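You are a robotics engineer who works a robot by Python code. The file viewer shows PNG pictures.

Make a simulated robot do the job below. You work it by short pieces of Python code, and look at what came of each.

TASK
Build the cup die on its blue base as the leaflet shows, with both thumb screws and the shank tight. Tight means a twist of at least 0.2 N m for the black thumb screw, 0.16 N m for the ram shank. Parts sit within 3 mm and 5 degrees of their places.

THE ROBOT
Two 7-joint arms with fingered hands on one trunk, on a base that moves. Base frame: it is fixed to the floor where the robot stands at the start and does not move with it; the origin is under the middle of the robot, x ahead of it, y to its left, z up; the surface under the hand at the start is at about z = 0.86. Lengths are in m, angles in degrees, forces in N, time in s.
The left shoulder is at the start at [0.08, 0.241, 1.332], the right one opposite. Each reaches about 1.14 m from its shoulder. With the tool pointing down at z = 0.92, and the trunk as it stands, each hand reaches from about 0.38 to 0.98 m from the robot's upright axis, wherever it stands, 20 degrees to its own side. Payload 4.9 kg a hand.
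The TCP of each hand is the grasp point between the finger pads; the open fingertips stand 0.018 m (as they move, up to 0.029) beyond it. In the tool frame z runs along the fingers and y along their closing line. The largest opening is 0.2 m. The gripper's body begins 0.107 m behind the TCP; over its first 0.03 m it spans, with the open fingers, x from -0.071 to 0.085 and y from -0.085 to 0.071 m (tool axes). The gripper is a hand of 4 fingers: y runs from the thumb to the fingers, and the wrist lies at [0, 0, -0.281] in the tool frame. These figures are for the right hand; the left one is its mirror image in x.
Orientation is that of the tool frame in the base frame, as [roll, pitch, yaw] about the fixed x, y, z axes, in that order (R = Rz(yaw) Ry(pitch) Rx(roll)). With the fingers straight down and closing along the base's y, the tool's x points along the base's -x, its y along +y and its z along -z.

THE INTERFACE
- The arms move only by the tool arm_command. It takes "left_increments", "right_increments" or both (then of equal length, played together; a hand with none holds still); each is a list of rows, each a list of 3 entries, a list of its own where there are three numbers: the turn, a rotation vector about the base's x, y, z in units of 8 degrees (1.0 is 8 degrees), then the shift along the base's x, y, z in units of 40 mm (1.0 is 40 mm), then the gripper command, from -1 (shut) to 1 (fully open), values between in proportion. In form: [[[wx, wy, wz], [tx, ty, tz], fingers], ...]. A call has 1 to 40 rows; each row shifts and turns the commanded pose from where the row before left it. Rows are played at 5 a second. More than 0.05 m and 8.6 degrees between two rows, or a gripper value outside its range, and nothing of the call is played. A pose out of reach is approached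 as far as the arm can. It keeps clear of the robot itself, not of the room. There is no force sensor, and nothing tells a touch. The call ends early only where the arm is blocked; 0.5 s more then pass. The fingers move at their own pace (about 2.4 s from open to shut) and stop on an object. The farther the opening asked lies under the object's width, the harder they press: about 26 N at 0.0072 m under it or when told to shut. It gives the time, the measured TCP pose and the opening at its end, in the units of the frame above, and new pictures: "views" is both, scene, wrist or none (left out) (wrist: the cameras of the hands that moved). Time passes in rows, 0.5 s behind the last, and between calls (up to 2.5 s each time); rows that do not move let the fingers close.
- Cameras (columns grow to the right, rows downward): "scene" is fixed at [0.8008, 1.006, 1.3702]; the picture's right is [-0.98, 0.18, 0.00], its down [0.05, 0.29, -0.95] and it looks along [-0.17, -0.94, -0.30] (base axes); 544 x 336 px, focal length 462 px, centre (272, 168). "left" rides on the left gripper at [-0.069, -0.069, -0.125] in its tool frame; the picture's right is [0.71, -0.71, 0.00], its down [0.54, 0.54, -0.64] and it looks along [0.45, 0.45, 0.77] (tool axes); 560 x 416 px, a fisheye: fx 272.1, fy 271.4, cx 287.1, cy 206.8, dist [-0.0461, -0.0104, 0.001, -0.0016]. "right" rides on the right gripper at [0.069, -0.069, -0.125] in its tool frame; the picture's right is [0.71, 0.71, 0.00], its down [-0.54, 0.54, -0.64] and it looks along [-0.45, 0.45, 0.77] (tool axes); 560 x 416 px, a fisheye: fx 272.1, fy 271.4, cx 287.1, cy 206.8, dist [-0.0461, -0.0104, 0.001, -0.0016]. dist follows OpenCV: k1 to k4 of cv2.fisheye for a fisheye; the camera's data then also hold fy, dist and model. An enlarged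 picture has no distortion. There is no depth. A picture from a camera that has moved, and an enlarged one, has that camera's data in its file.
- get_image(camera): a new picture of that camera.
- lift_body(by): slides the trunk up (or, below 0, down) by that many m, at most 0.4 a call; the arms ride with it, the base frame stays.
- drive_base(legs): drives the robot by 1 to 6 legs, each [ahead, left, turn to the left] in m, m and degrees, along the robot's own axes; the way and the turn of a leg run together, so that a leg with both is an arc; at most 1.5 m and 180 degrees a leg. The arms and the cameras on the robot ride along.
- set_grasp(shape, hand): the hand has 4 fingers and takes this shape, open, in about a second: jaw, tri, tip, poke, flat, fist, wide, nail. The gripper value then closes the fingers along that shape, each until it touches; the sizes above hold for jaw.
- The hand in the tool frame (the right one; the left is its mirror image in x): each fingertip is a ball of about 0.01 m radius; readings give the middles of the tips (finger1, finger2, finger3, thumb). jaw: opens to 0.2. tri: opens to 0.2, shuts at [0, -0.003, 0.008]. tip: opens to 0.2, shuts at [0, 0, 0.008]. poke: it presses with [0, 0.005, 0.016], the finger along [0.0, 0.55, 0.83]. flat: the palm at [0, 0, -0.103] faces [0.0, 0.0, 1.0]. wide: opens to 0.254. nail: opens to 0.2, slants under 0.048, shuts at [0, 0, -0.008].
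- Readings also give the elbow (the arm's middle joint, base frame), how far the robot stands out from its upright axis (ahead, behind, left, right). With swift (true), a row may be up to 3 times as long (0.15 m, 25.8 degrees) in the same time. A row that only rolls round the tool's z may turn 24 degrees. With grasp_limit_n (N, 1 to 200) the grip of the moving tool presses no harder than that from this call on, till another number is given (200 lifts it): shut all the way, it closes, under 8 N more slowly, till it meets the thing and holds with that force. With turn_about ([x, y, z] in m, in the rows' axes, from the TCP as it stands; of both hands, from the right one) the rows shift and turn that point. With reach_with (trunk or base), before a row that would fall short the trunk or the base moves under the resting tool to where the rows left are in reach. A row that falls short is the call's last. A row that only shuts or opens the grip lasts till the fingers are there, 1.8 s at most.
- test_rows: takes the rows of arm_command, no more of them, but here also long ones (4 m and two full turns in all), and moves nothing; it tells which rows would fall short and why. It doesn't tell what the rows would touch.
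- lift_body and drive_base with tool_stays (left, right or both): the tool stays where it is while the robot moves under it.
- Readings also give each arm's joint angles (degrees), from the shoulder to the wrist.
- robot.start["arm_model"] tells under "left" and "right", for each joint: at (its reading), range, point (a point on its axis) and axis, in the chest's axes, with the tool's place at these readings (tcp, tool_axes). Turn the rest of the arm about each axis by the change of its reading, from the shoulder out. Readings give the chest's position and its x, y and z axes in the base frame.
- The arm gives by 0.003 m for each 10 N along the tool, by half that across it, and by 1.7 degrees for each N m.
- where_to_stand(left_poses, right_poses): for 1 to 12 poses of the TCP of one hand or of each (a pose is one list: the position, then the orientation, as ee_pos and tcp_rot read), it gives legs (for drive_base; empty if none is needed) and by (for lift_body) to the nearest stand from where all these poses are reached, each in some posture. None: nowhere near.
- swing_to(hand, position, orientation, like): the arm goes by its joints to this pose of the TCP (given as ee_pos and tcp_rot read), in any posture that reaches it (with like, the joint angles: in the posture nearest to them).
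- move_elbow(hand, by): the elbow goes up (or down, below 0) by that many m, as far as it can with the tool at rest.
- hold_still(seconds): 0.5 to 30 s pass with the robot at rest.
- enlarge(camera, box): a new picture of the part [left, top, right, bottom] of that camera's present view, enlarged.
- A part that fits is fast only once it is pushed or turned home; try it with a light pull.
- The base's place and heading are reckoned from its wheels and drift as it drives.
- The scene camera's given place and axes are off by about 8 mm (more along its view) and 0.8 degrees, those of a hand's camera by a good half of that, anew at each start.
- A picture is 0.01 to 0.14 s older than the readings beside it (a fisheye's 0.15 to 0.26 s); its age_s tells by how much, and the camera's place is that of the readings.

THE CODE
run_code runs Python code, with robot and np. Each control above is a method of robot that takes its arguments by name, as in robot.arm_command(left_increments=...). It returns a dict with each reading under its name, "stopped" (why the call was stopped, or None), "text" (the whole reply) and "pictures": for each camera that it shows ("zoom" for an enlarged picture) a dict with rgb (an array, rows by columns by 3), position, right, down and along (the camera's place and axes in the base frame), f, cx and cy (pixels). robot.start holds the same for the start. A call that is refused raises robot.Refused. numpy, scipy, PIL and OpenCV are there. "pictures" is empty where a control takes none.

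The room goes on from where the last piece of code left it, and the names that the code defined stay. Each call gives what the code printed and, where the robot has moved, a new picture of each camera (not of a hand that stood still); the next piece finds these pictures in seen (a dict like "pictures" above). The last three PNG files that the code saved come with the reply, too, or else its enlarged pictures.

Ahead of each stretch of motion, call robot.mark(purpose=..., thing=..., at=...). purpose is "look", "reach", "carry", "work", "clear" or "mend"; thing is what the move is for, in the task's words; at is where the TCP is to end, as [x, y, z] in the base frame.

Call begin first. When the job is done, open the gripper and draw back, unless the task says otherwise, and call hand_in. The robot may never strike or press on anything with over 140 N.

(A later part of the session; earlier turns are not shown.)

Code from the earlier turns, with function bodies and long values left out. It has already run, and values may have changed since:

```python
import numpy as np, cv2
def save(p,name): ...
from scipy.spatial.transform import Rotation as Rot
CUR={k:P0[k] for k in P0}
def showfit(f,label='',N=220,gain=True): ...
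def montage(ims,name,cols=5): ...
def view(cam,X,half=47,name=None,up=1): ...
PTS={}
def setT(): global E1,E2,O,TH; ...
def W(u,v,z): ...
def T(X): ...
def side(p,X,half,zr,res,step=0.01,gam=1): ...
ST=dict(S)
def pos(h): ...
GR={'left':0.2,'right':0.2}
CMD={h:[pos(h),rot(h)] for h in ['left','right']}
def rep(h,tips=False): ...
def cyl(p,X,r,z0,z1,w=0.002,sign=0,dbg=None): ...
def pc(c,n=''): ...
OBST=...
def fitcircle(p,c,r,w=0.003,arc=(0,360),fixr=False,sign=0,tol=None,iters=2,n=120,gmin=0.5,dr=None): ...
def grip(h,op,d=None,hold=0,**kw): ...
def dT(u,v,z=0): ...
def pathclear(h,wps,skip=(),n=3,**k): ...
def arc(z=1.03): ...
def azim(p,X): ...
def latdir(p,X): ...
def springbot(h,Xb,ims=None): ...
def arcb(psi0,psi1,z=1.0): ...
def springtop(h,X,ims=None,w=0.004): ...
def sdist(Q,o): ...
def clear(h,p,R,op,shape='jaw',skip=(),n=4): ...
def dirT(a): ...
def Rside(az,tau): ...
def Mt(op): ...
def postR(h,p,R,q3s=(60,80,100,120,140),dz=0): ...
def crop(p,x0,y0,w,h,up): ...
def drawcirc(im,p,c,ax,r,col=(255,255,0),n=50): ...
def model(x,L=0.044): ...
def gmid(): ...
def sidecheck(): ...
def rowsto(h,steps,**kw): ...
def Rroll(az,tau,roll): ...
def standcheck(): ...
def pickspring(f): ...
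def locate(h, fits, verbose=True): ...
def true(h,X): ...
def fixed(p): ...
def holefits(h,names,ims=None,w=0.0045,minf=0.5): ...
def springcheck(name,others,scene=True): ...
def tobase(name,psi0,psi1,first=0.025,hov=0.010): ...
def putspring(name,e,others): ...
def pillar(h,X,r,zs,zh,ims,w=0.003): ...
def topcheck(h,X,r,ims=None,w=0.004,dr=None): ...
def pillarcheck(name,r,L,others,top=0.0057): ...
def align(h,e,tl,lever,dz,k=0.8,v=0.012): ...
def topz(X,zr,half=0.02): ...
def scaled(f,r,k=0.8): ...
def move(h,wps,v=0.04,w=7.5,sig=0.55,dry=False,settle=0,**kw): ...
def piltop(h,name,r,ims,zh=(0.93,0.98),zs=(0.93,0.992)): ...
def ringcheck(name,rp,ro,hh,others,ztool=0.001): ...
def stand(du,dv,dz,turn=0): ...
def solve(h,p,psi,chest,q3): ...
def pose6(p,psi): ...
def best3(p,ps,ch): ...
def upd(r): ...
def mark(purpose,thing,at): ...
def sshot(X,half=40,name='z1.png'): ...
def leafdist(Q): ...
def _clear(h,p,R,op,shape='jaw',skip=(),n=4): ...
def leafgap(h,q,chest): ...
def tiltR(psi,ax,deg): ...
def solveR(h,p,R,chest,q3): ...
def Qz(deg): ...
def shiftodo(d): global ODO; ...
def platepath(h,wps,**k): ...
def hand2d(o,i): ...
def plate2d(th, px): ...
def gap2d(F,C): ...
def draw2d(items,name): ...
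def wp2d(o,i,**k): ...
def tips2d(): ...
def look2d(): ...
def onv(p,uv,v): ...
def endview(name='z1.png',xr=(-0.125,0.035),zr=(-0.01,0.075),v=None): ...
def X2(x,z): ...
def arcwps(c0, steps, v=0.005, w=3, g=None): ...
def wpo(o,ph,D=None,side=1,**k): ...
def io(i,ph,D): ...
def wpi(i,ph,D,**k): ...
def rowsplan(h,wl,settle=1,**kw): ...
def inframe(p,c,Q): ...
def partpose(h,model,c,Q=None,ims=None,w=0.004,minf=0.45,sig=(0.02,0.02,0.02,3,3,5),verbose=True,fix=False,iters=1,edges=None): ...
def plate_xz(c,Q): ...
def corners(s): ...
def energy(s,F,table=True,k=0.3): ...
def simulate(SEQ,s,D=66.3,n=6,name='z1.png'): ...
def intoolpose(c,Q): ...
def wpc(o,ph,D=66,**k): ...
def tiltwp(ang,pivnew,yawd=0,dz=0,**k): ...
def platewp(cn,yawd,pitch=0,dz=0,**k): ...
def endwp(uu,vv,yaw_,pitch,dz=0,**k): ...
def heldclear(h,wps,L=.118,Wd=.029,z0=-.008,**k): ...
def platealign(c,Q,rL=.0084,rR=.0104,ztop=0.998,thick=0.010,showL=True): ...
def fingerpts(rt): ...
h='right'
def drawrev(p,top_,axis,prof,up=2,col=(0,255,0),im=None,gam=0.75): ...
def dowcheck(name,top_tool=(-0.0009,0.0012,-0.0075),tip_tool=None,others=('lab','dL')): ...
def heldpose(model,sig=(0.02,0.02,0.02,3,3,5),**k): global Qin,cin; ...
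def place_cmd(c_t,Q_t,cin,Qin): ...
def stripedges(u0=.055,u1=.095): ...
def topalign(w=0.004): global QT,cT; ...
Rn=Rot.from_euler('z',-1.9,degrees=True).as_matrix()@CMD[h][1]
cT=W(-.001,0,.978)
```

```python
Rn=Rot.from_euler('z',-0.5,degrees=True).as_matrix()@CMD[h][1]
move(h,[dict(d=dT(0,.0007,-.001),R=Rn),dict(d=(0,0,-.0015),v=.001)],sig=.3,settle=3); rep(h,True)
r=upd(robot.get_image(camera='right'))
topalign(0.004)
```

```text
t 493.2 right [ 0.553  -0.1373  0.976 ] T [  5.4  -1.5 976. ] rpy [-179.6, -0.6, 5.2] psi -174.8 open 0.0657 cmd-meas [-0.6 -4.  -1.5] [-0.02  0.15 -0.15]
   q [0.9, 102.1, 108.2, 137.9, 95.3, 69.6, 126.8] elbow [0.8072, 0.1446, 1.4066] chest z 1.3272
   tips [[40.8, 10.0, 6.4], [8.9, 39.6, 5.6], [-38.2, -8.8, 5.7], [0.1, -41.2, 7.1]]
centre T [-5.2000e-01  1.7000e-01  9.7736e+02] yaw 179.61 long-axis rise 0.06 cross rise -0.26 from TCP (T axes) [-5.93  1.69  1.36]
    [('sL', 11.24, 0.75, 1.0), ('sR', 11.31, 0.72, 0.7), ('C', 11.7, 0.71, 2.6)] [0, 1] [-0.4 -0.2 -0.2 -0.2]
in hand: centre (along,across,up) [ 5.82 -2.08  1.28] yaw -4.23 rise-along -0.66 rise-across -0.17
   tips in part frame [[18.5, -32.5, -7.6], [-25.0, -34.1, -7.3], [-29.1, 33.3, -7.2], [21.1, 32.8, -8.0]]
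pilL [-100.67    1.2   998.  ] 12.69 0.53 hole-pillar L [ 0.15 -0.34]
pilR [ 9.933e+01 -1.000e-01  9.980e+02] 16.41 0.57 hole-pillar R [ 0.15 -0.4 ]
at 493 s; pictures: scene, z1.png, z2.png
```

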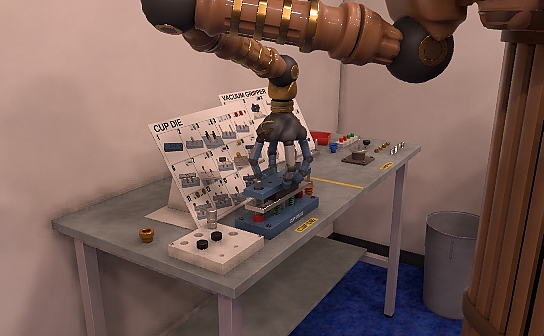

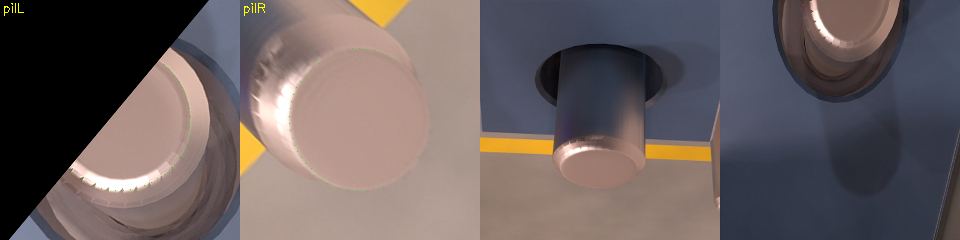

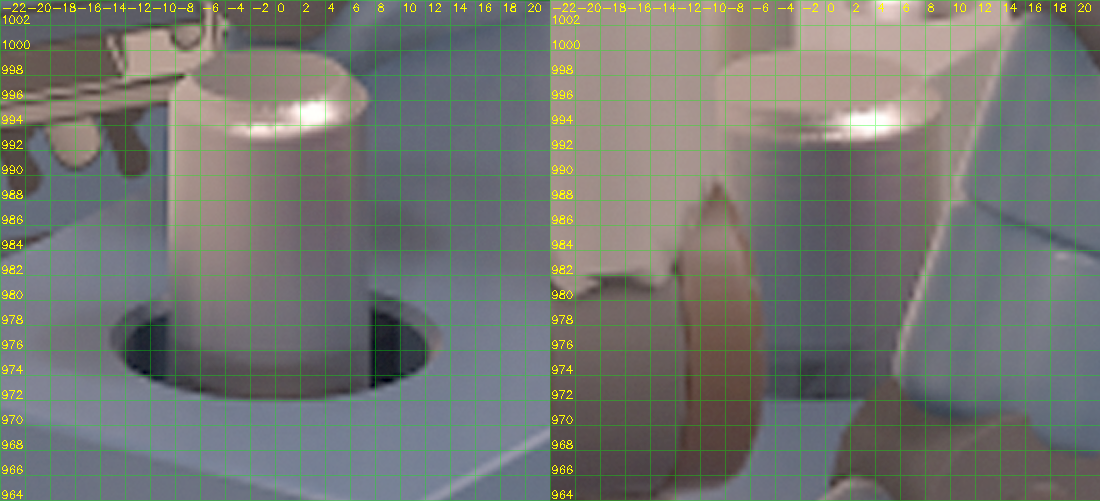

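```python
rowsto(h,[((0,0,-.001),.06),((0,0,-.0007),.06),((0,0,0),.06)])
mark('clear','blue top plate',pos(h)+[0,0,.04])
r=grip(h,0.112,hold=0,grasp_limit_n=200); rep(h,True)
r=upd(robot.get_image(camera='right'))
topalign(0.005)
```

```text
t 495.6 right [ 0.5523 -0.1382  0.9753] T [  6.5  -1.4 975.3] rpy [-179.7, -0.3, 4.8] psi -175.2 open 0.1124 cmd-meas [ 0.1 -3.1 -2.5] [ 0.11 -0.14  0.25]
   q [0.8, 102.0, 108.3, 137.9, 95.5, 69.5, 127.1] elbow [0.8047, 0.1469, 1.4069] chest z 1.3271
   tips [[65.6, 0.4, 7.2], [-0.2, 66.2, 8.4], [-66.9, 0.2, 7.8], [0.3, -66.2, 9.2]]
centre T [ -1.33   1.02 976.91] yaw 177.04 long-axis rise 0.02 cross rise -0.23 from TCP (T axes) [-7.87  2.42  1.61]
    [('sL', 11.24, 0.59, 0.4), ('sR', 11.31, 0.72, 0.3), ('C', 11.68, 0.65, 1.1)] [0, 1] [-0.2  0.2  0.1  0.1]
in hand: centre (along,across,up) [ 7.72 -2.89  1.55] yaw -6.39 rise-along -0.40 rise-across -0.27
   tips in part frame [[43.1, -39.2, -8.6], [-49.4, -49.5, -10.5], [-60.3, 43.6, -9.6], [33.6, 53.6, -10.3]]
pilL [-100.54    2.56  998.  ] 12.73 0.62 hole-pillar L [-0.66  3.62]
pilR [1.014e+02 2.900e-01 9.980e+02] 16.55 0.55 hole-pillar R [-2.86 -4.43]
at 496 s; pictures: scene, right, z1.png, z2.png
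```

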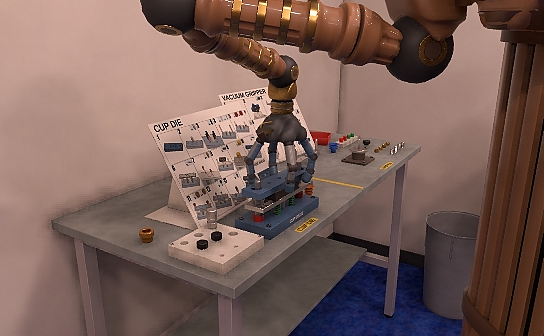

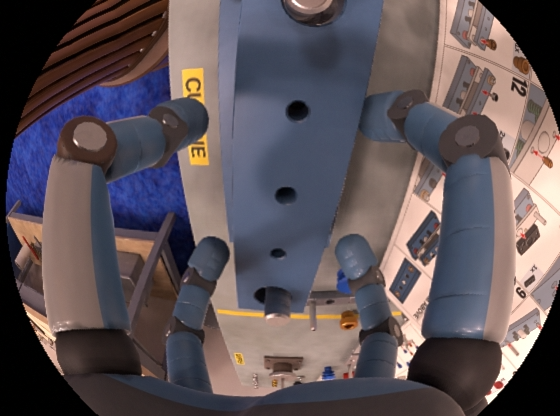

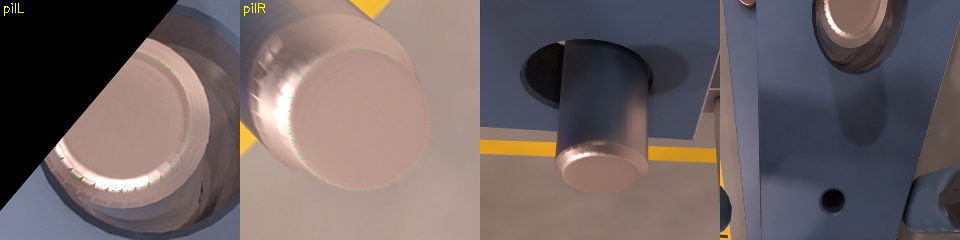

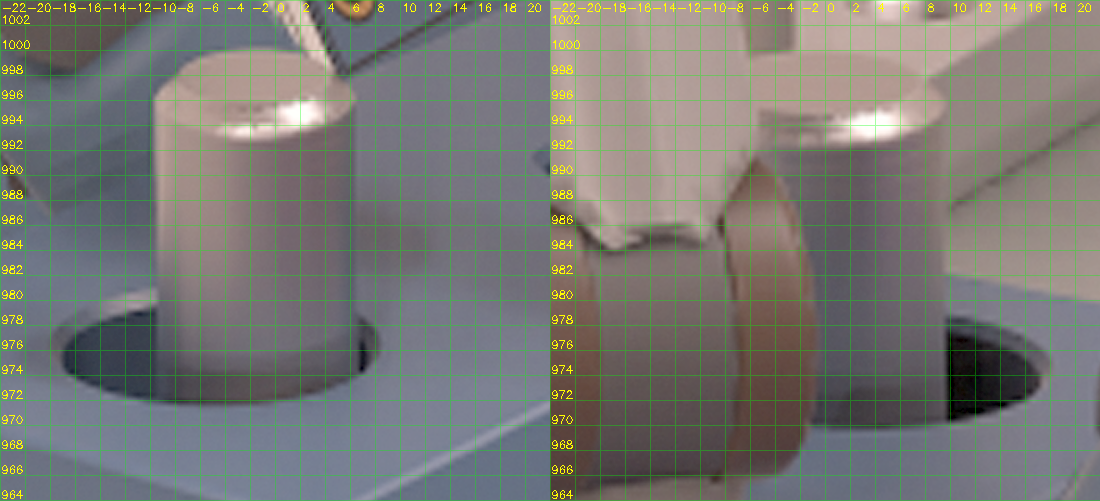

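```python
mark('mend','blue top plate',pos(h)+dT(0,.002,0))
Rn=Rot.from_euler('z',5.6,degrees=True).as_matrix()@CMD[h][1]
move(h,[dict(d=dT(0,.0022,0),R=Rot.from_euler('z',2.5,degrees=True).as_matrix()@CMD[h][1],w=1.5),dict(R=Rn,w=.8)],sig=.4,settle=3); rep(h,True)
r=upd(robot.get_image(camera='right'))
topalign(0.005)
```

```text
t 497.8 right [ 0.5553 -0.1374  0.9742] T [3.900e+00 2.000e-01 9.742e+02] rpy [-179.6, -0.4, 10.5] psi -169.5 open 0.1126 cmd-meas [-1.3 -5.5 -1.4] [ 0.   -0.05  0.15]
   q [0.7, 101.9, 108.1, 137.6, 95.3, 69.7, 121.9] elbow [0.8078, 0.1461, 1.4077] chest z 1.3271
   tips [[65.6, 0.4, 7.2], [-0.1, 65.4, 7.7], [-65.7, 0.1, 7.7], [0.3, -66.2, 9.2]]
centre T [-3.6000e+00  2.5000e-01  9.7499e+02] yaw 177.31 long-axis rise 0.02 cross rise -0.12 from TCP (T axes) [-7.5   0.03  0.79]
    [('sL', 11.23, 0.5, 0.2), ('sR', 11.32, 0.76, 0.7), ('C', 11.67, 0.62, 1.1)] [0, 1] [-0.5  0.8  0.3  0.2]
in hand: centre (along,across,up) [ 7.41 -1.22  0.71] yaw -11.83 rise-along -0.53 rise-across -0.24
   tips in part frame [[47.3, -36.5, -7.6], [-43.3, -55.0, -9.0], [-62.5, 35.6, -8.8], [29.1, 55.0, -9.4]]
pilL [-1.0261e+02  9.0000e-01  9.9800e+02] 12.66 0.55 hole-pillar L [-0.88  4.04]
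pilR [ 9.525e+01 -2.000e-02  9.980e+02] 16.23 0.53 hole-pillar R [ 1.03 -4.42]
at 498 s; pictures: scene, right, z1.png, z2.png
```

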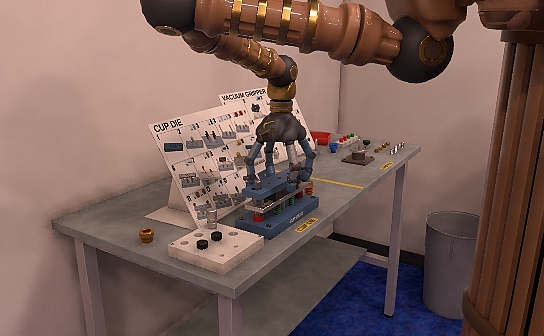

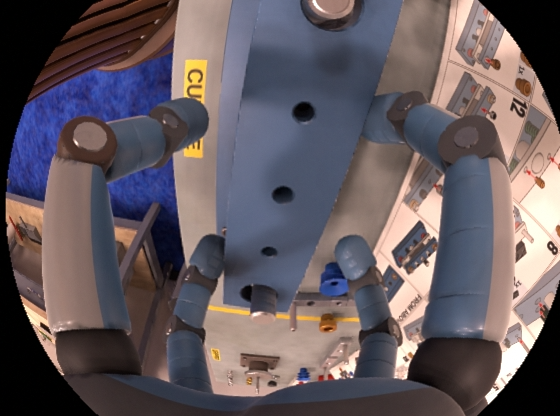

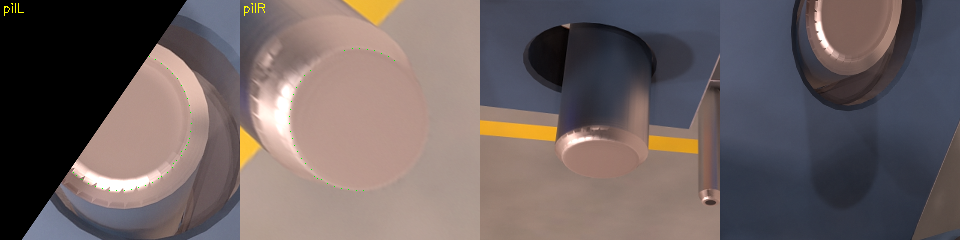

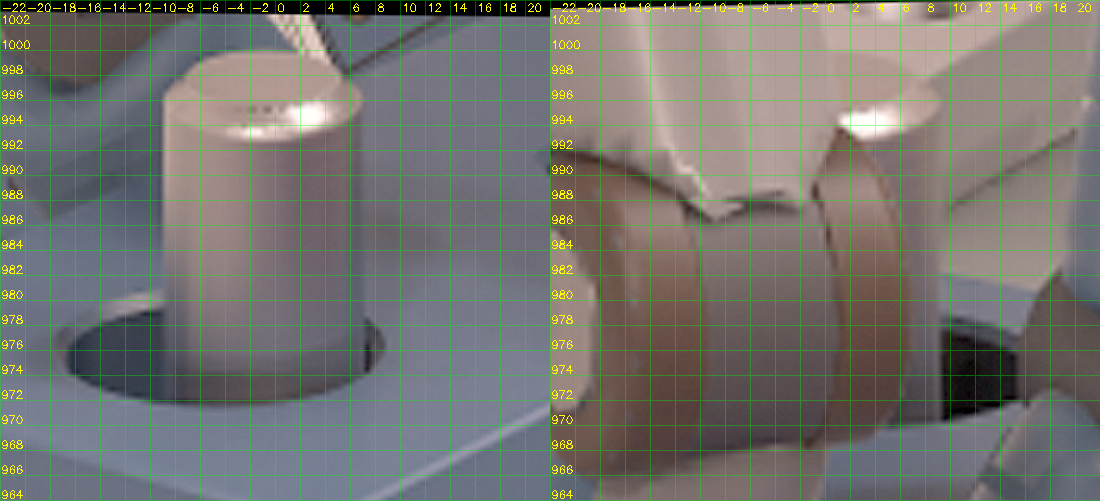

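```python
Rn=Rot.from_euler('z',1.9,degrees=True).as_matrix()@CMD[h][1]
move(h,[dict(R=Rn,w=.7)],sig=.3,settle=3); rep(h,True)
r=upd(robot.get_image(camera='right')); QT=Qz(178.8)
topalign(0.005)
```

```text
t 499.5 right [ 0.5536 -0.138   0.9753] T [ 5.500e+00 -6.000e-01  9.753e+02] rpy [-179.8, -0.2, 12.3] psi -167.7 open 0.1124 cmd-meas [ 0.4 -4.9 -2.5] [ 0.24 -0.2   0.25]
   q [0.5, 101.7, 108.1, 137.7, 95.5, 69.6, 120.1] elbow [0.806, 0.1494, 1.4029] chest z 1.3271
   tips [[65.6, 0.4, 7.2], [-0.1, 65.4, 7.7], [-65.7, 0.1, 7.7], [0.3, -66.2, 9.2]]
centre T [-2.0900e+00  7.0000e-02  9.7667e+02] yaw 177.50 long-axis rise 0.00 cross rise 0.02 from TCP (T axes) [-7.59  0.66  1.37]
    [('R', 26.55, 0.67, 0.5), ('sL', 11.31, 0.56, 0.3), ('sR', 11.32, 0.74, 0.5), ('C', 11.66, 0.65, 1.2)] [0, 1] [-0.8  0.7  0.4  0.4]
in hand: centre (along,across,up) [ 7.34 -2.09  1.34] yaw -13.44 rise-along -0.27 rise-across -0.04
   tips in part frame [[48.1, -34.3, -8.3], [-41.9, -55.3, -9.3], [-63.6, 34.6, -9.3], [27.3, 56.6, -10.4]]
pilL [-1.0126e+02  6.4000e-01  9.9800e+02] 12.88 0.6 hole-pillar L [-0.74  3.78]
pilR [1.0012e+02 4.3000e-01 9.9800e+02] 16.28 0.46 hole-pillar R [-2.31 -4.72]
at 500 s; pictures: scene, z1.png, z2.png
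```

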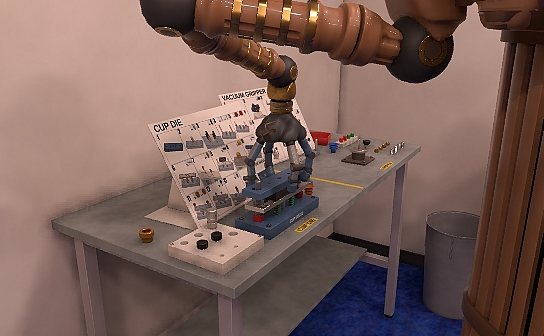

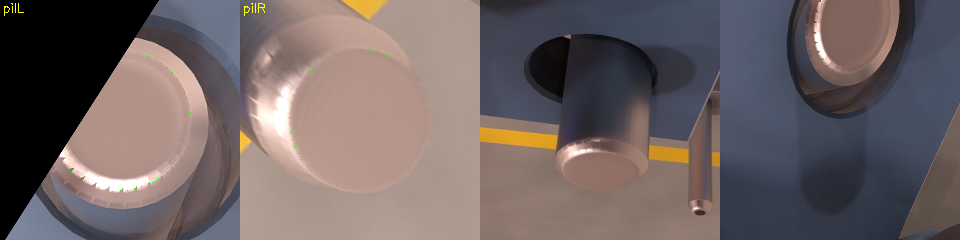

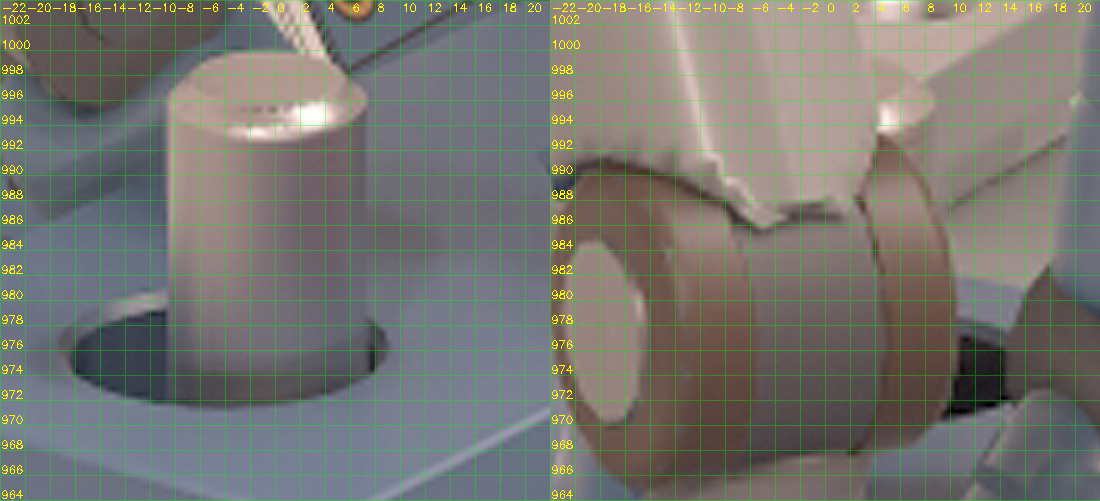

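```python
Rn=Rot.from_euler('z',2.2,degrees=True).as_matrix()@CMD[h][1]
move(h,[dict(R=Rn,w=.7)],sig=.3,settle=3); rep(h,True)
r=upd(robot.get_image(camera='right')); QT=Qz(178.6)
topalign(0.005)
```

```text
t 501.2 right [ 0.5535 -0.1381  0.9752] T [ 5.600e+00 -6.000e-01  9.752e+02] rpy [-179.8, -0.3, 14.7] psi -165.3 open 0.1125 cmd-meas [ 0.5 -4.8 -2.4] [ 0.23 -0.1   0.05]
   q [0.6, 101.6, 108.1, 137.7, 95.5, 69.8, 117.6] elbow [0.8058, 0.1488, 1.4063] chest z 1.3271
   tips [[65.6, 0.4, 7.2], [-0.1, 65.4, 7.7], [-65.7, 0.1, 7.7], [0.3, -66.2, 9.2]]
centre T [-1.6600e+00 -3.1000e-01  9.7665e+02] yaw -179.83 long-axis rise -0.15 cross rise 0.04 from TCP (T axes) [-7.3   0.29  1.45]
    [('R', 26.58, 0.59, 0.4), ('sL', 11.27, 0.6, 0.3), ('sR', 11.33, 0.72, 0.6), ('C', 11.62, 0.61, 1.3)] [0, 1] [-0.8  0.6  0.4  0.4]
in hand: centre (along,across,up) [ 7.04 -1.97  1.41] yaw -13.16 rise-along -0.51 rise-across 0.03
   tips in part frame [[48.3, -34.6, -8.2], [-41.8, -55.2, -9.5], [-63.1, 34.9, -9.7], [28.0, 56.4, -10.4]]
pilL [-1.0107e+02 -8.0000e-02  9.9800e+02] 12.82 0.71 hole-pillar L [-0.59 -0.53]
pilR [100.38   1.53 998.  ] 16.36 0.53 hole-pillar R [-2.04 -1.53]
at 501 s; pictures: scene, z1.png, z2.png
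```

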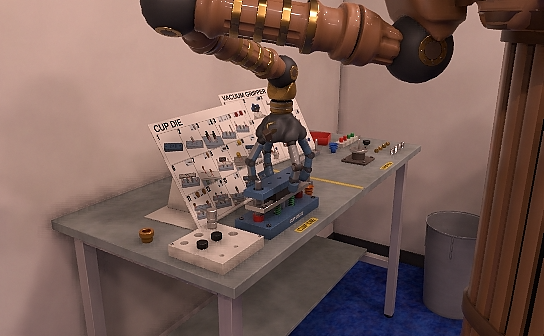

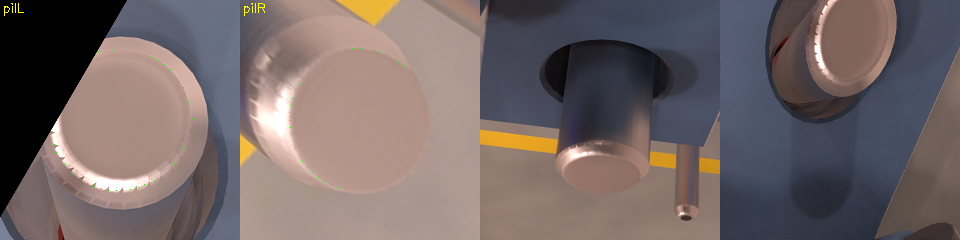

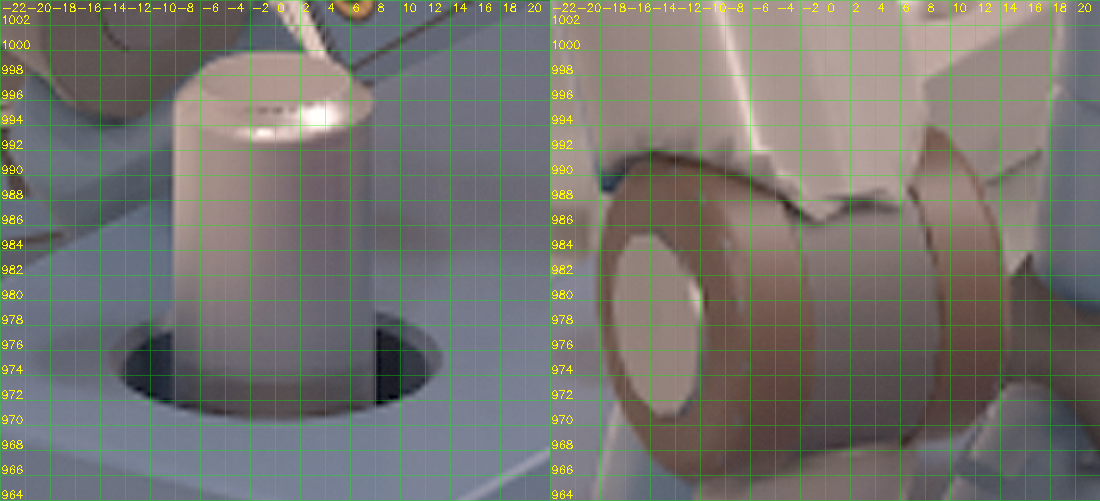

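```python
OBST['top']=('b',-.124,.124,-.029,.029,.976)
B1=PTS['bush1']
mark('reach','large bronze bush',np.r_[B1[:2],0.888])
hov=np.r_[B1[:2],0.93]
wps=[dict(g=.124,n=1),dict(d=(0,0,.035)),dict(p=W(-.03,0,1.04),psi=-155,g=.11),dict(p=W(-.24,.04,1.04),psi=-100,g=.06),dict(p=W(-.295,.15,1.0),psi=-68),dict(p=hov+[0,0,.03],psi=-60,g=.052),dict(p=hov,v=.02)]
pathclear(h,wps,n=6,skip=('block','strip','dowL','dowR','top'),w=8)
move(h,wps,w=8,dry=True)
print(clear(h,np.r_[B1[:2],0.888],-60,0.052,'jaw',n=4))
```

```text
clear [(20.8, 'leaflet', 'th'), (23.1, 'pilR', 'f3'), (24.1, 'pilL', 'f1'), (28.9, 'bush1', 'f1'), (37.6, 'sBL', 'f1'), (41.2, 'sFR', 'f3')]
19 every row is in reach
[(7.5, 'bush1', 'th'), (8.8, 'table', 'f1'), (23.7, 'leaflet', 'th'), (35.6, 'tray', 'f1')]
at 501 s; pictures: scene
```

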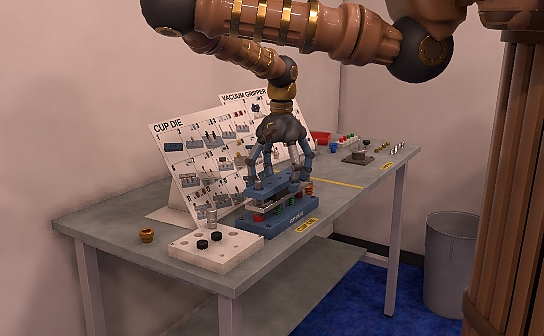

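```python
wps[0]['n']=2
move(h,wps,w=8,sig=.55,settle=2); rep(h,True)
ims=[]; fb=topcheck(h,B1,.0175,ims,0.009,dr=0.0012); fi=topcheck(h,fb['c'],.0112,ims,0.002,dr=0.001); montage(ims,'z1.png')
ps=view('scene',B1-[0,0,.012],12); save(side(ps,fb['c'],0.024,(0.85,0.90),0.00006,0.002,0.7),'z2.png')
a=[]
for s in(-1,1):
    X=W(s*.1,0,.976); ps=view('scene',X,12); a.append(side(ps,X,0.022,(0.964,1.004),0.00008,0.002,0.6))
montage(a,'z3.png')
```

```text
t 506.2 right [ 0.907  -0.0553  0.9328] T [-298.2  198.1  932.8] rpy [-179.9, 0.1, 119.9] psi -60.1 open 0.0531 cmd-meas [ 0.2 -3.1 -2.8] [ 0.14 -0.04  0.1 ]
   q [-20.3, 98.2, 112.7, 102.6, 86.6, 66.1, 69.8] elbow [0.7971, 0.3112, 1.3798] chest z 1.3299
   tips [[34.0, -0.4, 8.3], [-0.3, 36.1, 8.6], [-35.9, 0.1, 7.3], [-0.2, -36.0, 7.8]]
top [-295.45  200.86  887.  ] dia 35.94 1.0 tool [-3.34 -1.8  45.81]
top [-295.47  200.92  887.  ] dia 20.53 1.0 tool [-3.39 -1.77 45.81]
at 506 s; pictures: scene, right, z1.png, z2.png, z3.png
```

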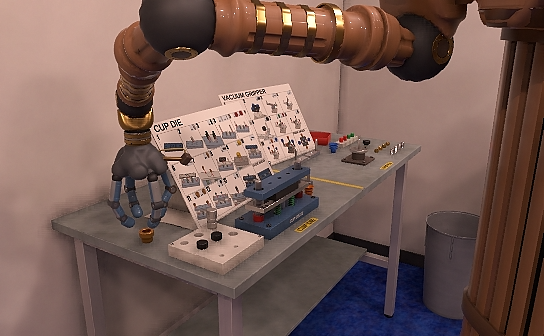

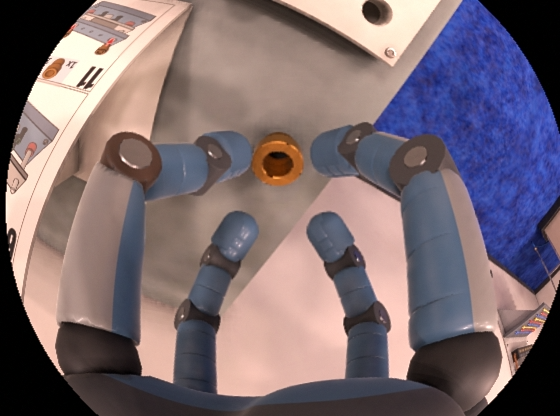

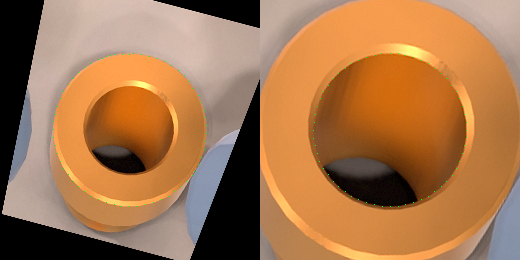

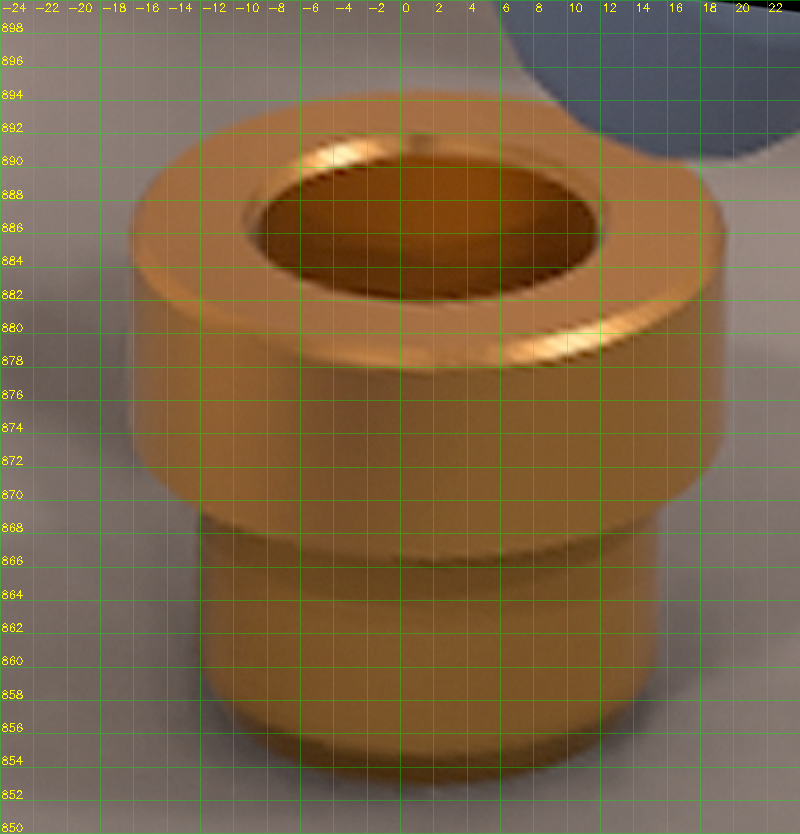

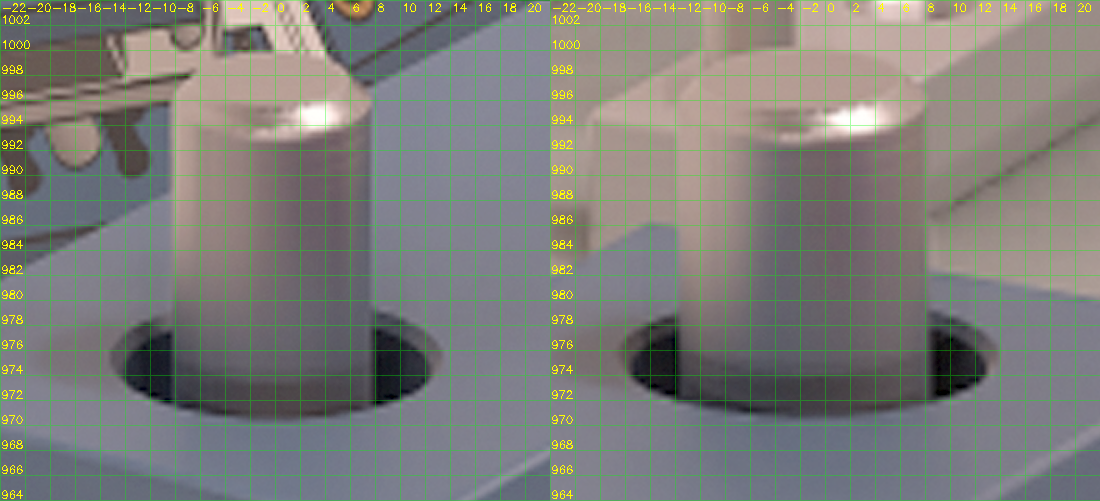

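```python
d=fb['c']-pos(h); d[2]=0
move(h,[dict(d=d+[0,0,-.022],v=.015,g=.048),dict(d=(0,0,-.019),v=.009)],sig=.45,settle=2); rep(h,True)
ims=[]; fb=topcheck(h,fb['c'],.018,ims,0.005,dr=0.0006); montage(ims,'z1.png')
```

```text
t 507.7 right [ 0.906  -0.0587  0.8911] T [-295.1  199.7  891.1] rpy [-180.0, 0.0, 119.9] psi -60.1 open 0.0481 cmd-meas [ 1.3 -3.6 -2.1] [ 0.  -0.   0.1]
   q [-18.8, 95.1, 115.4, 100.6, 89.7, 64.1, 69.2] elbow [0.8055, 0.3002, 1.3535] chest z 1.3299
   tips [[33.1, -0.5, 8.0], [0.5, 33.1, 6.9], [-33.2, -0.2, 8.1], [-0.2, -33.5, 8.3]]
top [-295.73  200.2   887.  ] dia 36.1 0.89 tool [-0.27  0.76  4.1 ]
at 508 s; pictures: scene, right, z1.png
```

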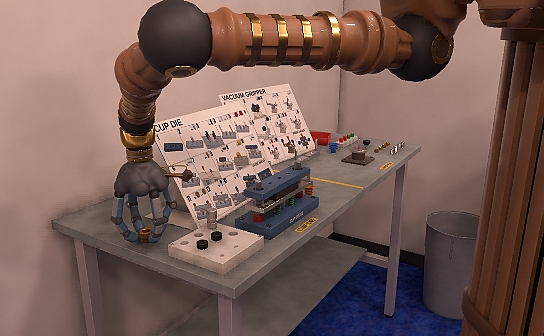

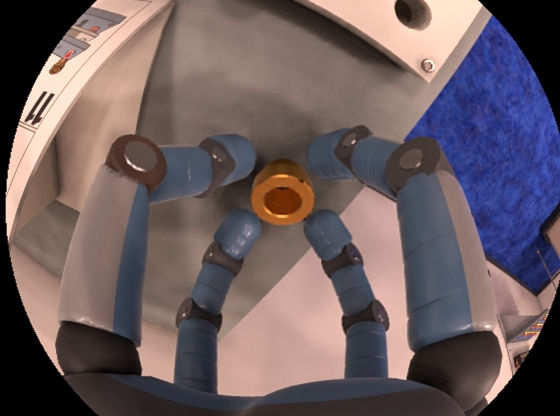

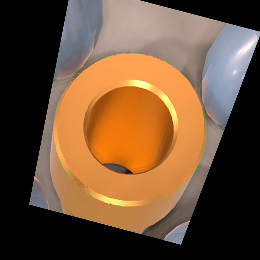

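```python
r=grip(h,0.02,d=(0,0,-.001),hold=1,grasp_limit_n=12); rep(h,True)
assert 0.028<ST['right_opening']<0.042
OBST.pop('bush1',None)
mark('carry','large bronze bush',W(.1,0,.995))
move(h,[dict(d=(0,0,.04),v=.014)],sig=.5,settle=1); rep(h,True)
ims=[]; fb=topcheck(h,pos(h)-[0,0,.003],.018,ims,0.005,dr=0.0008); fi=topcheck(h,fb['c'],.0113,ims,0.002,dr=0.0004); montage(ims,'z1.png')
ps=view('scene',pos(h)-[0,0,.015],14); save(side(ps,pos(h),0.03,(0.89,0.945),0.00007,0.002,0.7),'z2.png')
```

```text
t 509.1 right [ 0.9079 -0.0579  0.8889] T [-297.   200.6  888.9] rpy [-180.0, 0.1, 119.9] psi -60.1 open 0.0349 cmd-meas [-0.6 -4.4 -0.9] [0.09 0.05 0.1 ]
   q [-18.7, 94.9, 115.5, 100.4, 89.7, 64.0, 69.3] elbow [0.8026, 0.2995, 1.3505] chest z 1.3298
   tips [[24.6, -0.4, 6.8], [0.2, 24.6, 6.7], [-25.7, -1.6, 6.6], [-0.4, -25.0, 6.6]]
t 510.7 right [ 0.9065 -0.0595  0.9286] T [-294.8  200.6  928.6] rpy [-179.9, 0.1, 119.9] psi -60.1 open 0.0345 cmd-meas [ 0.8 -2.8 -0.6] [ 0.14 -0.04  0.1 ]
   q [-19.6, 97.9, 112.8, 102.1, 86.9, 66.0, 69.6] elbow [0.7997, 0.3072, 1.375] chest z 1.3298
   tips [[24.6, -0.4, 6.8], [0.2, 24.6, 6.7], [-25.0, -0.3, 7.0], [-0.4, -25.0, 6.6]]
top [-295.58  201.87  925.6 ] dia 37.11 0.74 tool [-0.96  1.06  3.  ]
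top [-296.08  202.43  925.6 ] dia 22.83 0.88 tool [-1.36  1.7   3.  ]
at 511 s; pictures: scene, right, z1.png, z2.png
```

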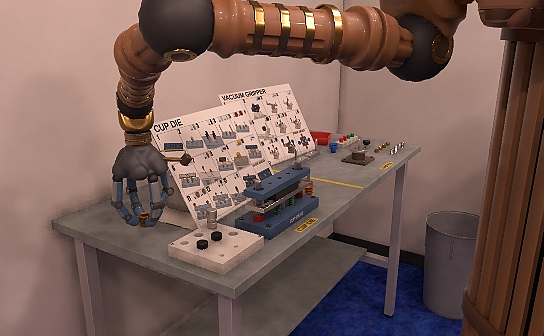

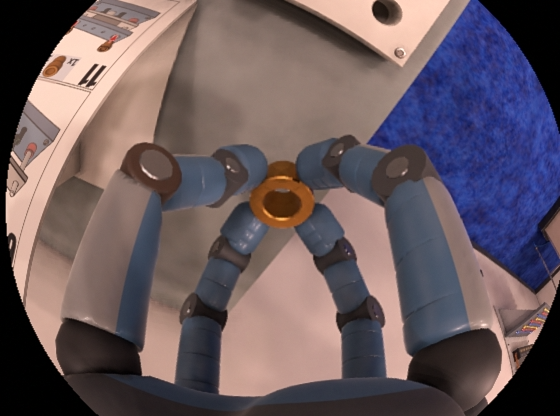

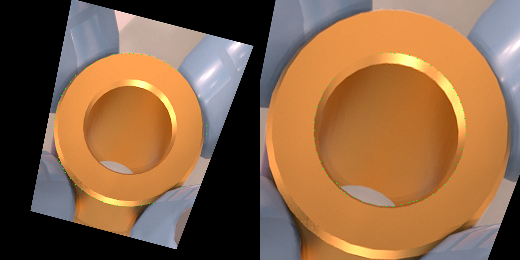

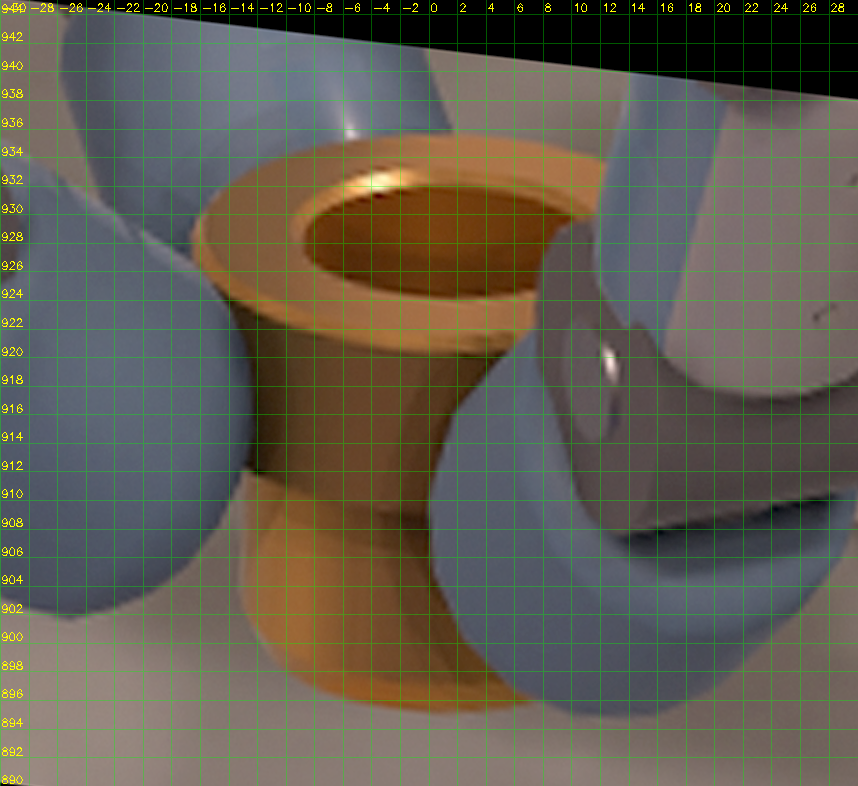

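```python
tg=W(.0995,.0025,.998+.0268+.006)+np.array([-.0005,-.0028,-.0018])
wps=[dict(p=W(-.29,.15,1.0)),dict(p=W(-.22,.05,1.045)),dict(p=W(.06,.004,1.047)),dict(p=tg+[0,0,.008]),dict(p=tg,v=.006)]
GR[h]=.032; pathclear(h,wps,n=4,v=.035,sig=.65); GR[h]=.02
heldclear(h,wps,L=.016,Wd=.016,z0=-.027,v=.035,sig=.65)
move(h,wps,v=.035,sig=.65,settle=2); rep(h,True)
save(view(h,pos(h)-[0,0,.025],55),'z1.png')
ps=view('scene',W(.1,0,1.008),16); save(side(ps,W(.1,0,0),0.03,(0.968,1.04),0.00008,0.002,0.7),'z2.png')
```

```text
clear [(15.2, 'pilR', 'f1'), (22.7, 'leaflet', 'th'), (29.4, 'pilL', 'f1'), (34.5, 'top', 'f1')]
held [('pilR', 4.0), ('pilL', 20.9), ('top', 26.0), ('block', 49.0), ('table', 50.3)]
t 515.0 right [ 0.4899 -0.207   1.0309] T [9.9400e+01 9.0000e-01 1.0309e+03] rpy [-180.0, 0.0, 119.9] psi -60.1 open 0.036 cmd-meas [ 0.6 -4.  -1.9] [ 0.  -0.   0.1]
   q [12.8, 105.8, 101.4, 133.1, 86.0, 71.2, 6.2] elbow [0.7784, 0.057, 1.4425] chest z 1.3294
   tips [[24.6, -0.4, 6.8], [0.2, 24.6, 6.7], [-24.6, 0.6, 6.3], [-0.1, -25.1, 5.7]]
at 515 s; pictures: scene, right, z1.png, z2.png
```

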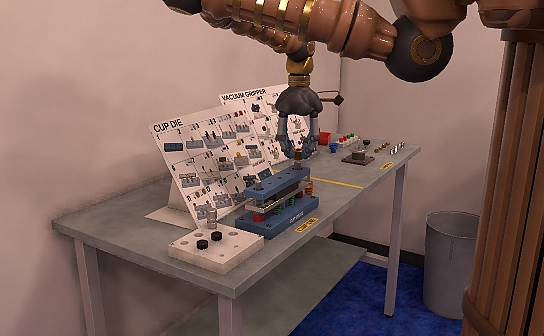

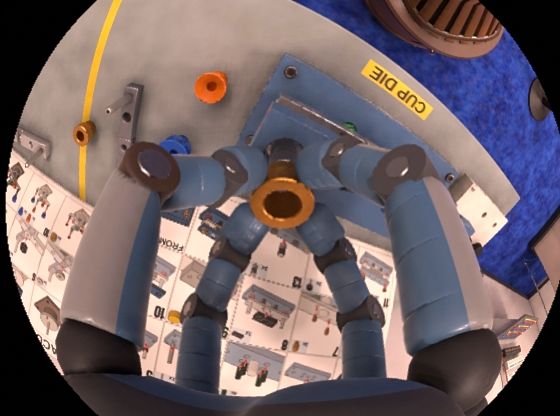

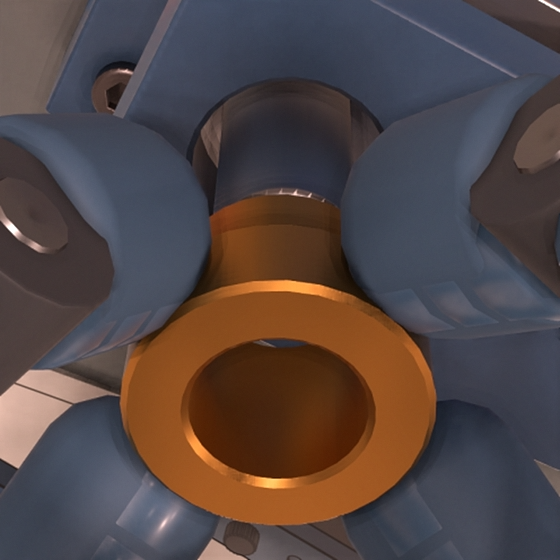

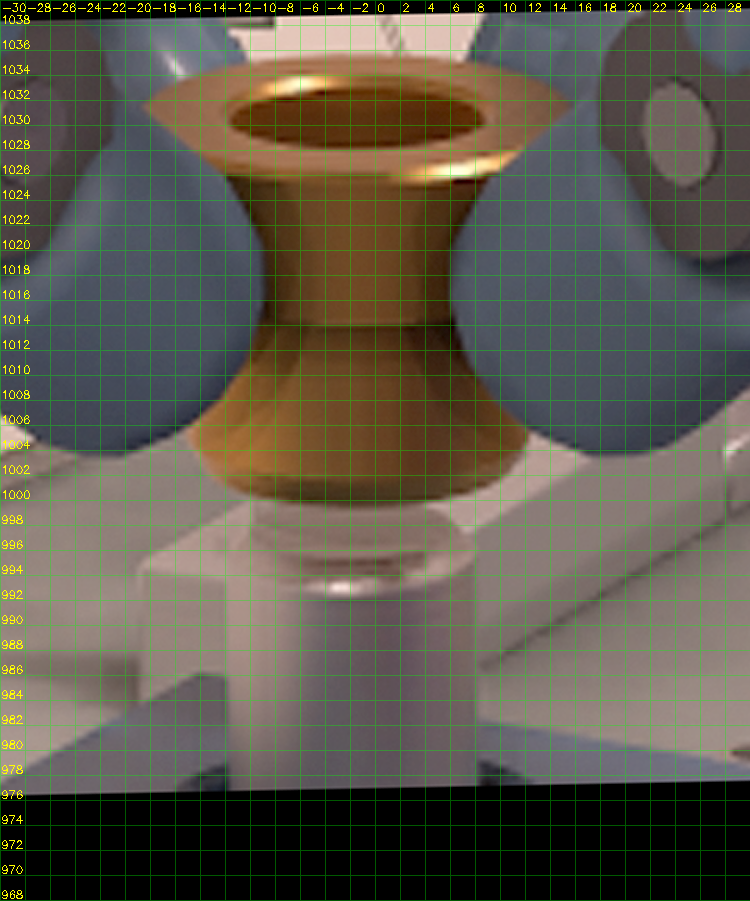

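```python
def bushcheck(Xp,rp,ro,ri,ztop=0.0002):
    ims=[]
    c=cyl(view(h,np.r_[Xp[:2],.985],30),Xp,rp,.98,.993,0.004,dbg=ims); pc(c,'pillar(hand)')
    fi=topcheck(h,pos(h)-[0,0,ztop],ri,ims,0.003,dr=0.0004); print('bush top lat (hand) %.2f'%((fi['c']-Xp)@c['a']*1e3),'scene lat %.2f'%((fi['c']-Xp)@latdir(CUR['scene'],Xp)*1e3))
    Xb=fi['c']-[0,0,.0245]; p=view(h,Xb,35); a0=azim(p,Xb); fbm=fitcircle(p,Xb,ro,0.002,arc=(a0-30,a0+30),fixr=True)
    if fbm: print('bottom lat (hand) %.2f'%((fbm['c']-Xp)@c['a']*1e3),round(fbm['frac'],2)); ims.append(showfit(fbm,'bot',260))
    montage(ims,'z1.png')
bushcheck(W(.1,0,0),.01,.0138,.0113)
```

```text
pillar(hand) lat [0.54 0.59] dia [17.58 17.42] dDist 13.35 frac [0.68, 0.78] a_T [0.9  0.44]
top [  98.68    1.47 1030.7 ] dia 22.21 0.94 tool [-0.33  0.85  0.2 ]
bush top lat (hand) -0.54 scene lat -1.93
bottom lat (hand) -0.47 1.0
at 515 s; pictures: z1.png
```

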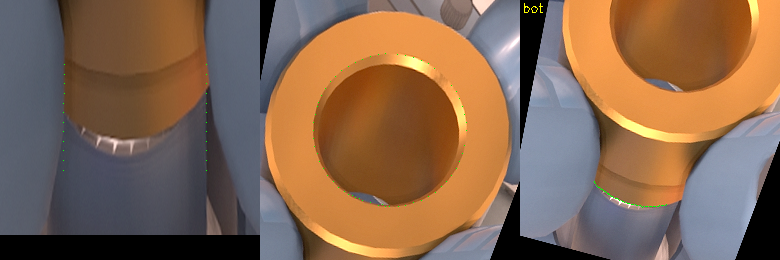

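```python
ims=[]
c=cyl(view(h,W(.1,0,.975),30),W(.1,0,0),.01,.964,.975,0.003,dbg=ims); pc(c,'pillar(hand)')
p=view(h,W(.1,0,.976),35); a0=azim(p,W(.1,0,.976)); f=fitcircle(p,W(.1,0,.976),.0153,0.004,arc=(a0-75,a0+75),fixr=True); print('hole',(T(f['c'])*1e3).round(2),f['frac'],(f['c']-W(.1,0,0))@c['a']*1e3); ims.append(showfit(f,'hole',260))
montage(ims,'z1.png')
```

```text
pillar(hand) lat [-0.52 -0.38] dia [19.96 19.46] dDist 1.37 frac [0.62, 1.0] a_T [0.9  0.44]
hole [9.847e+01 6.300e-01 9.760e+02] 0.9 -1.1000715550844724
at 515 s; pictures: z1.png
```

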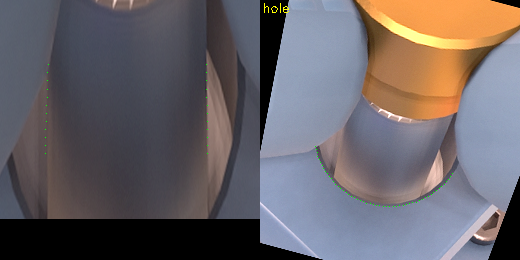

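```python
rowsto(h,[(dT(-.0002,.0002,-.004),.02)]+[((0,0,-z),.02) for z in(.003,.003,.005,.006,.005,.0035,.003)]+[((0,0,0),.02)]*2); rep(h,True)
save(view(h,pos(h)-[0,0,.015],55),'z1.png')
ps=view('scene',W(.1,0,.99),16); save(side(ps,W(.1,0,0),0.035,(0.96,1.015),0.00008,0.002,0.7),'z2.png')
```

```text
t 517.1 right [ 0.4905 -0.2066  0.9973] T [ 98.7   1.1 997.3] rpy [-180.0, 0.0, 119.9] psi -60.1 open 0.035 cmd-meas [ 0.3 -4.4 -0.8] [ 0.  -0.   0.1]
   q [13.8, 103.3, 105.4, 132.5, 90.4, 69.9, 5.3] elbow [0.7817, 0.0503, 1.4215] chest z 1.3294
   tips [[24.6, -0.4, 6.8], [0.2, 24.6, 6.7], [-24.1, -1.2, 6.9], [-0.3, -24.6, 6.9]]
at 517 s; pictures: scene, right, z1.png, z2.png
```

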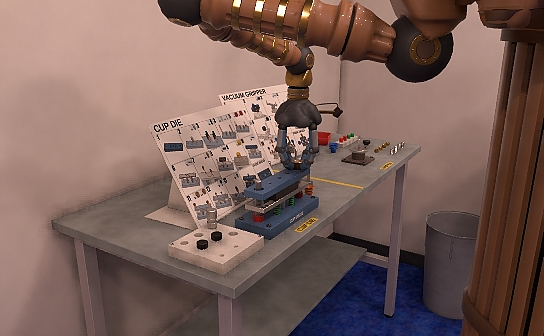

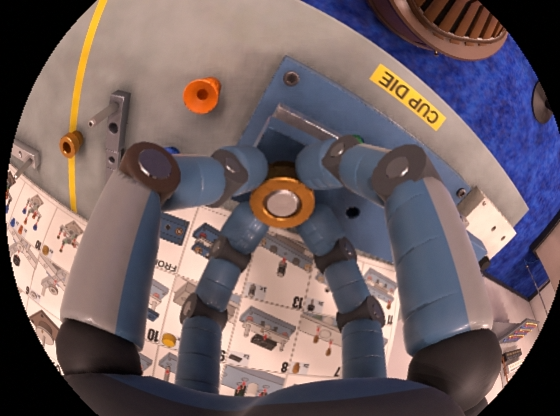

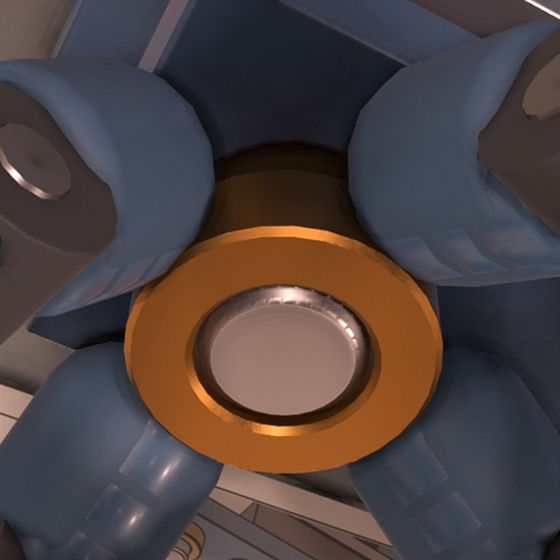

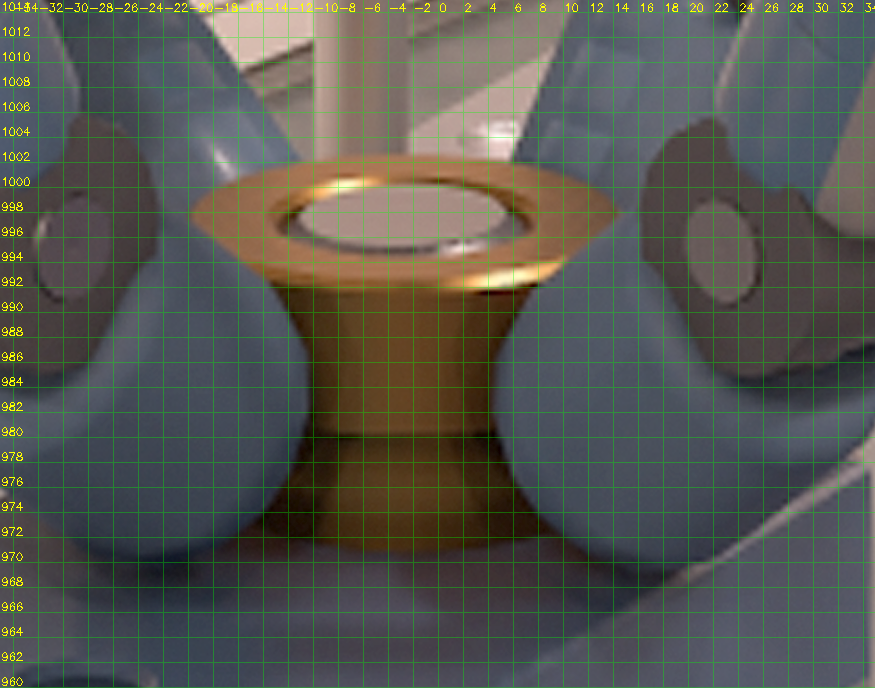

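```python
mark('clear','large bronze bush',pos(h)+[0,0,.02])
rowsto(h,[((0,0,.0015),.05),((0,0,.001),.05),((0,0,0),.05),((0,0,0),.05)],grasp_limit_n=12); rep(h,True)
ps=view('scene',W(.1,0,.99),16); save(side(ps,W(.1,0,0),0.035,(0.96,1.015),0.00008,0.002,0.7),'z2.png')
```

```text
t 518.4 right [ 0.4908 -0.2063  1.    ] T [  98.3    1.1 1000. ] rpy [-180.0, 0.0, 119.9] psi -60.1 open 0.0501 cmd-meas [-0.  -4.7 -1. ] [ 0.  -0.   0.1]
   q [13.7, 103.5, 105.1, 132.7, 90.2, 69.9, 5.2] elbow [0.7812, 0.0491, 1.4259] chest z 1.3294
   tips [[34.1, 0.1, 8.0], [0.3, 33.9, 7.5], [-33.9, -1.4, 8.5], [0.4, -33.8, 8.3]]
at 518 s; pictures: scene, right, z2.png
```

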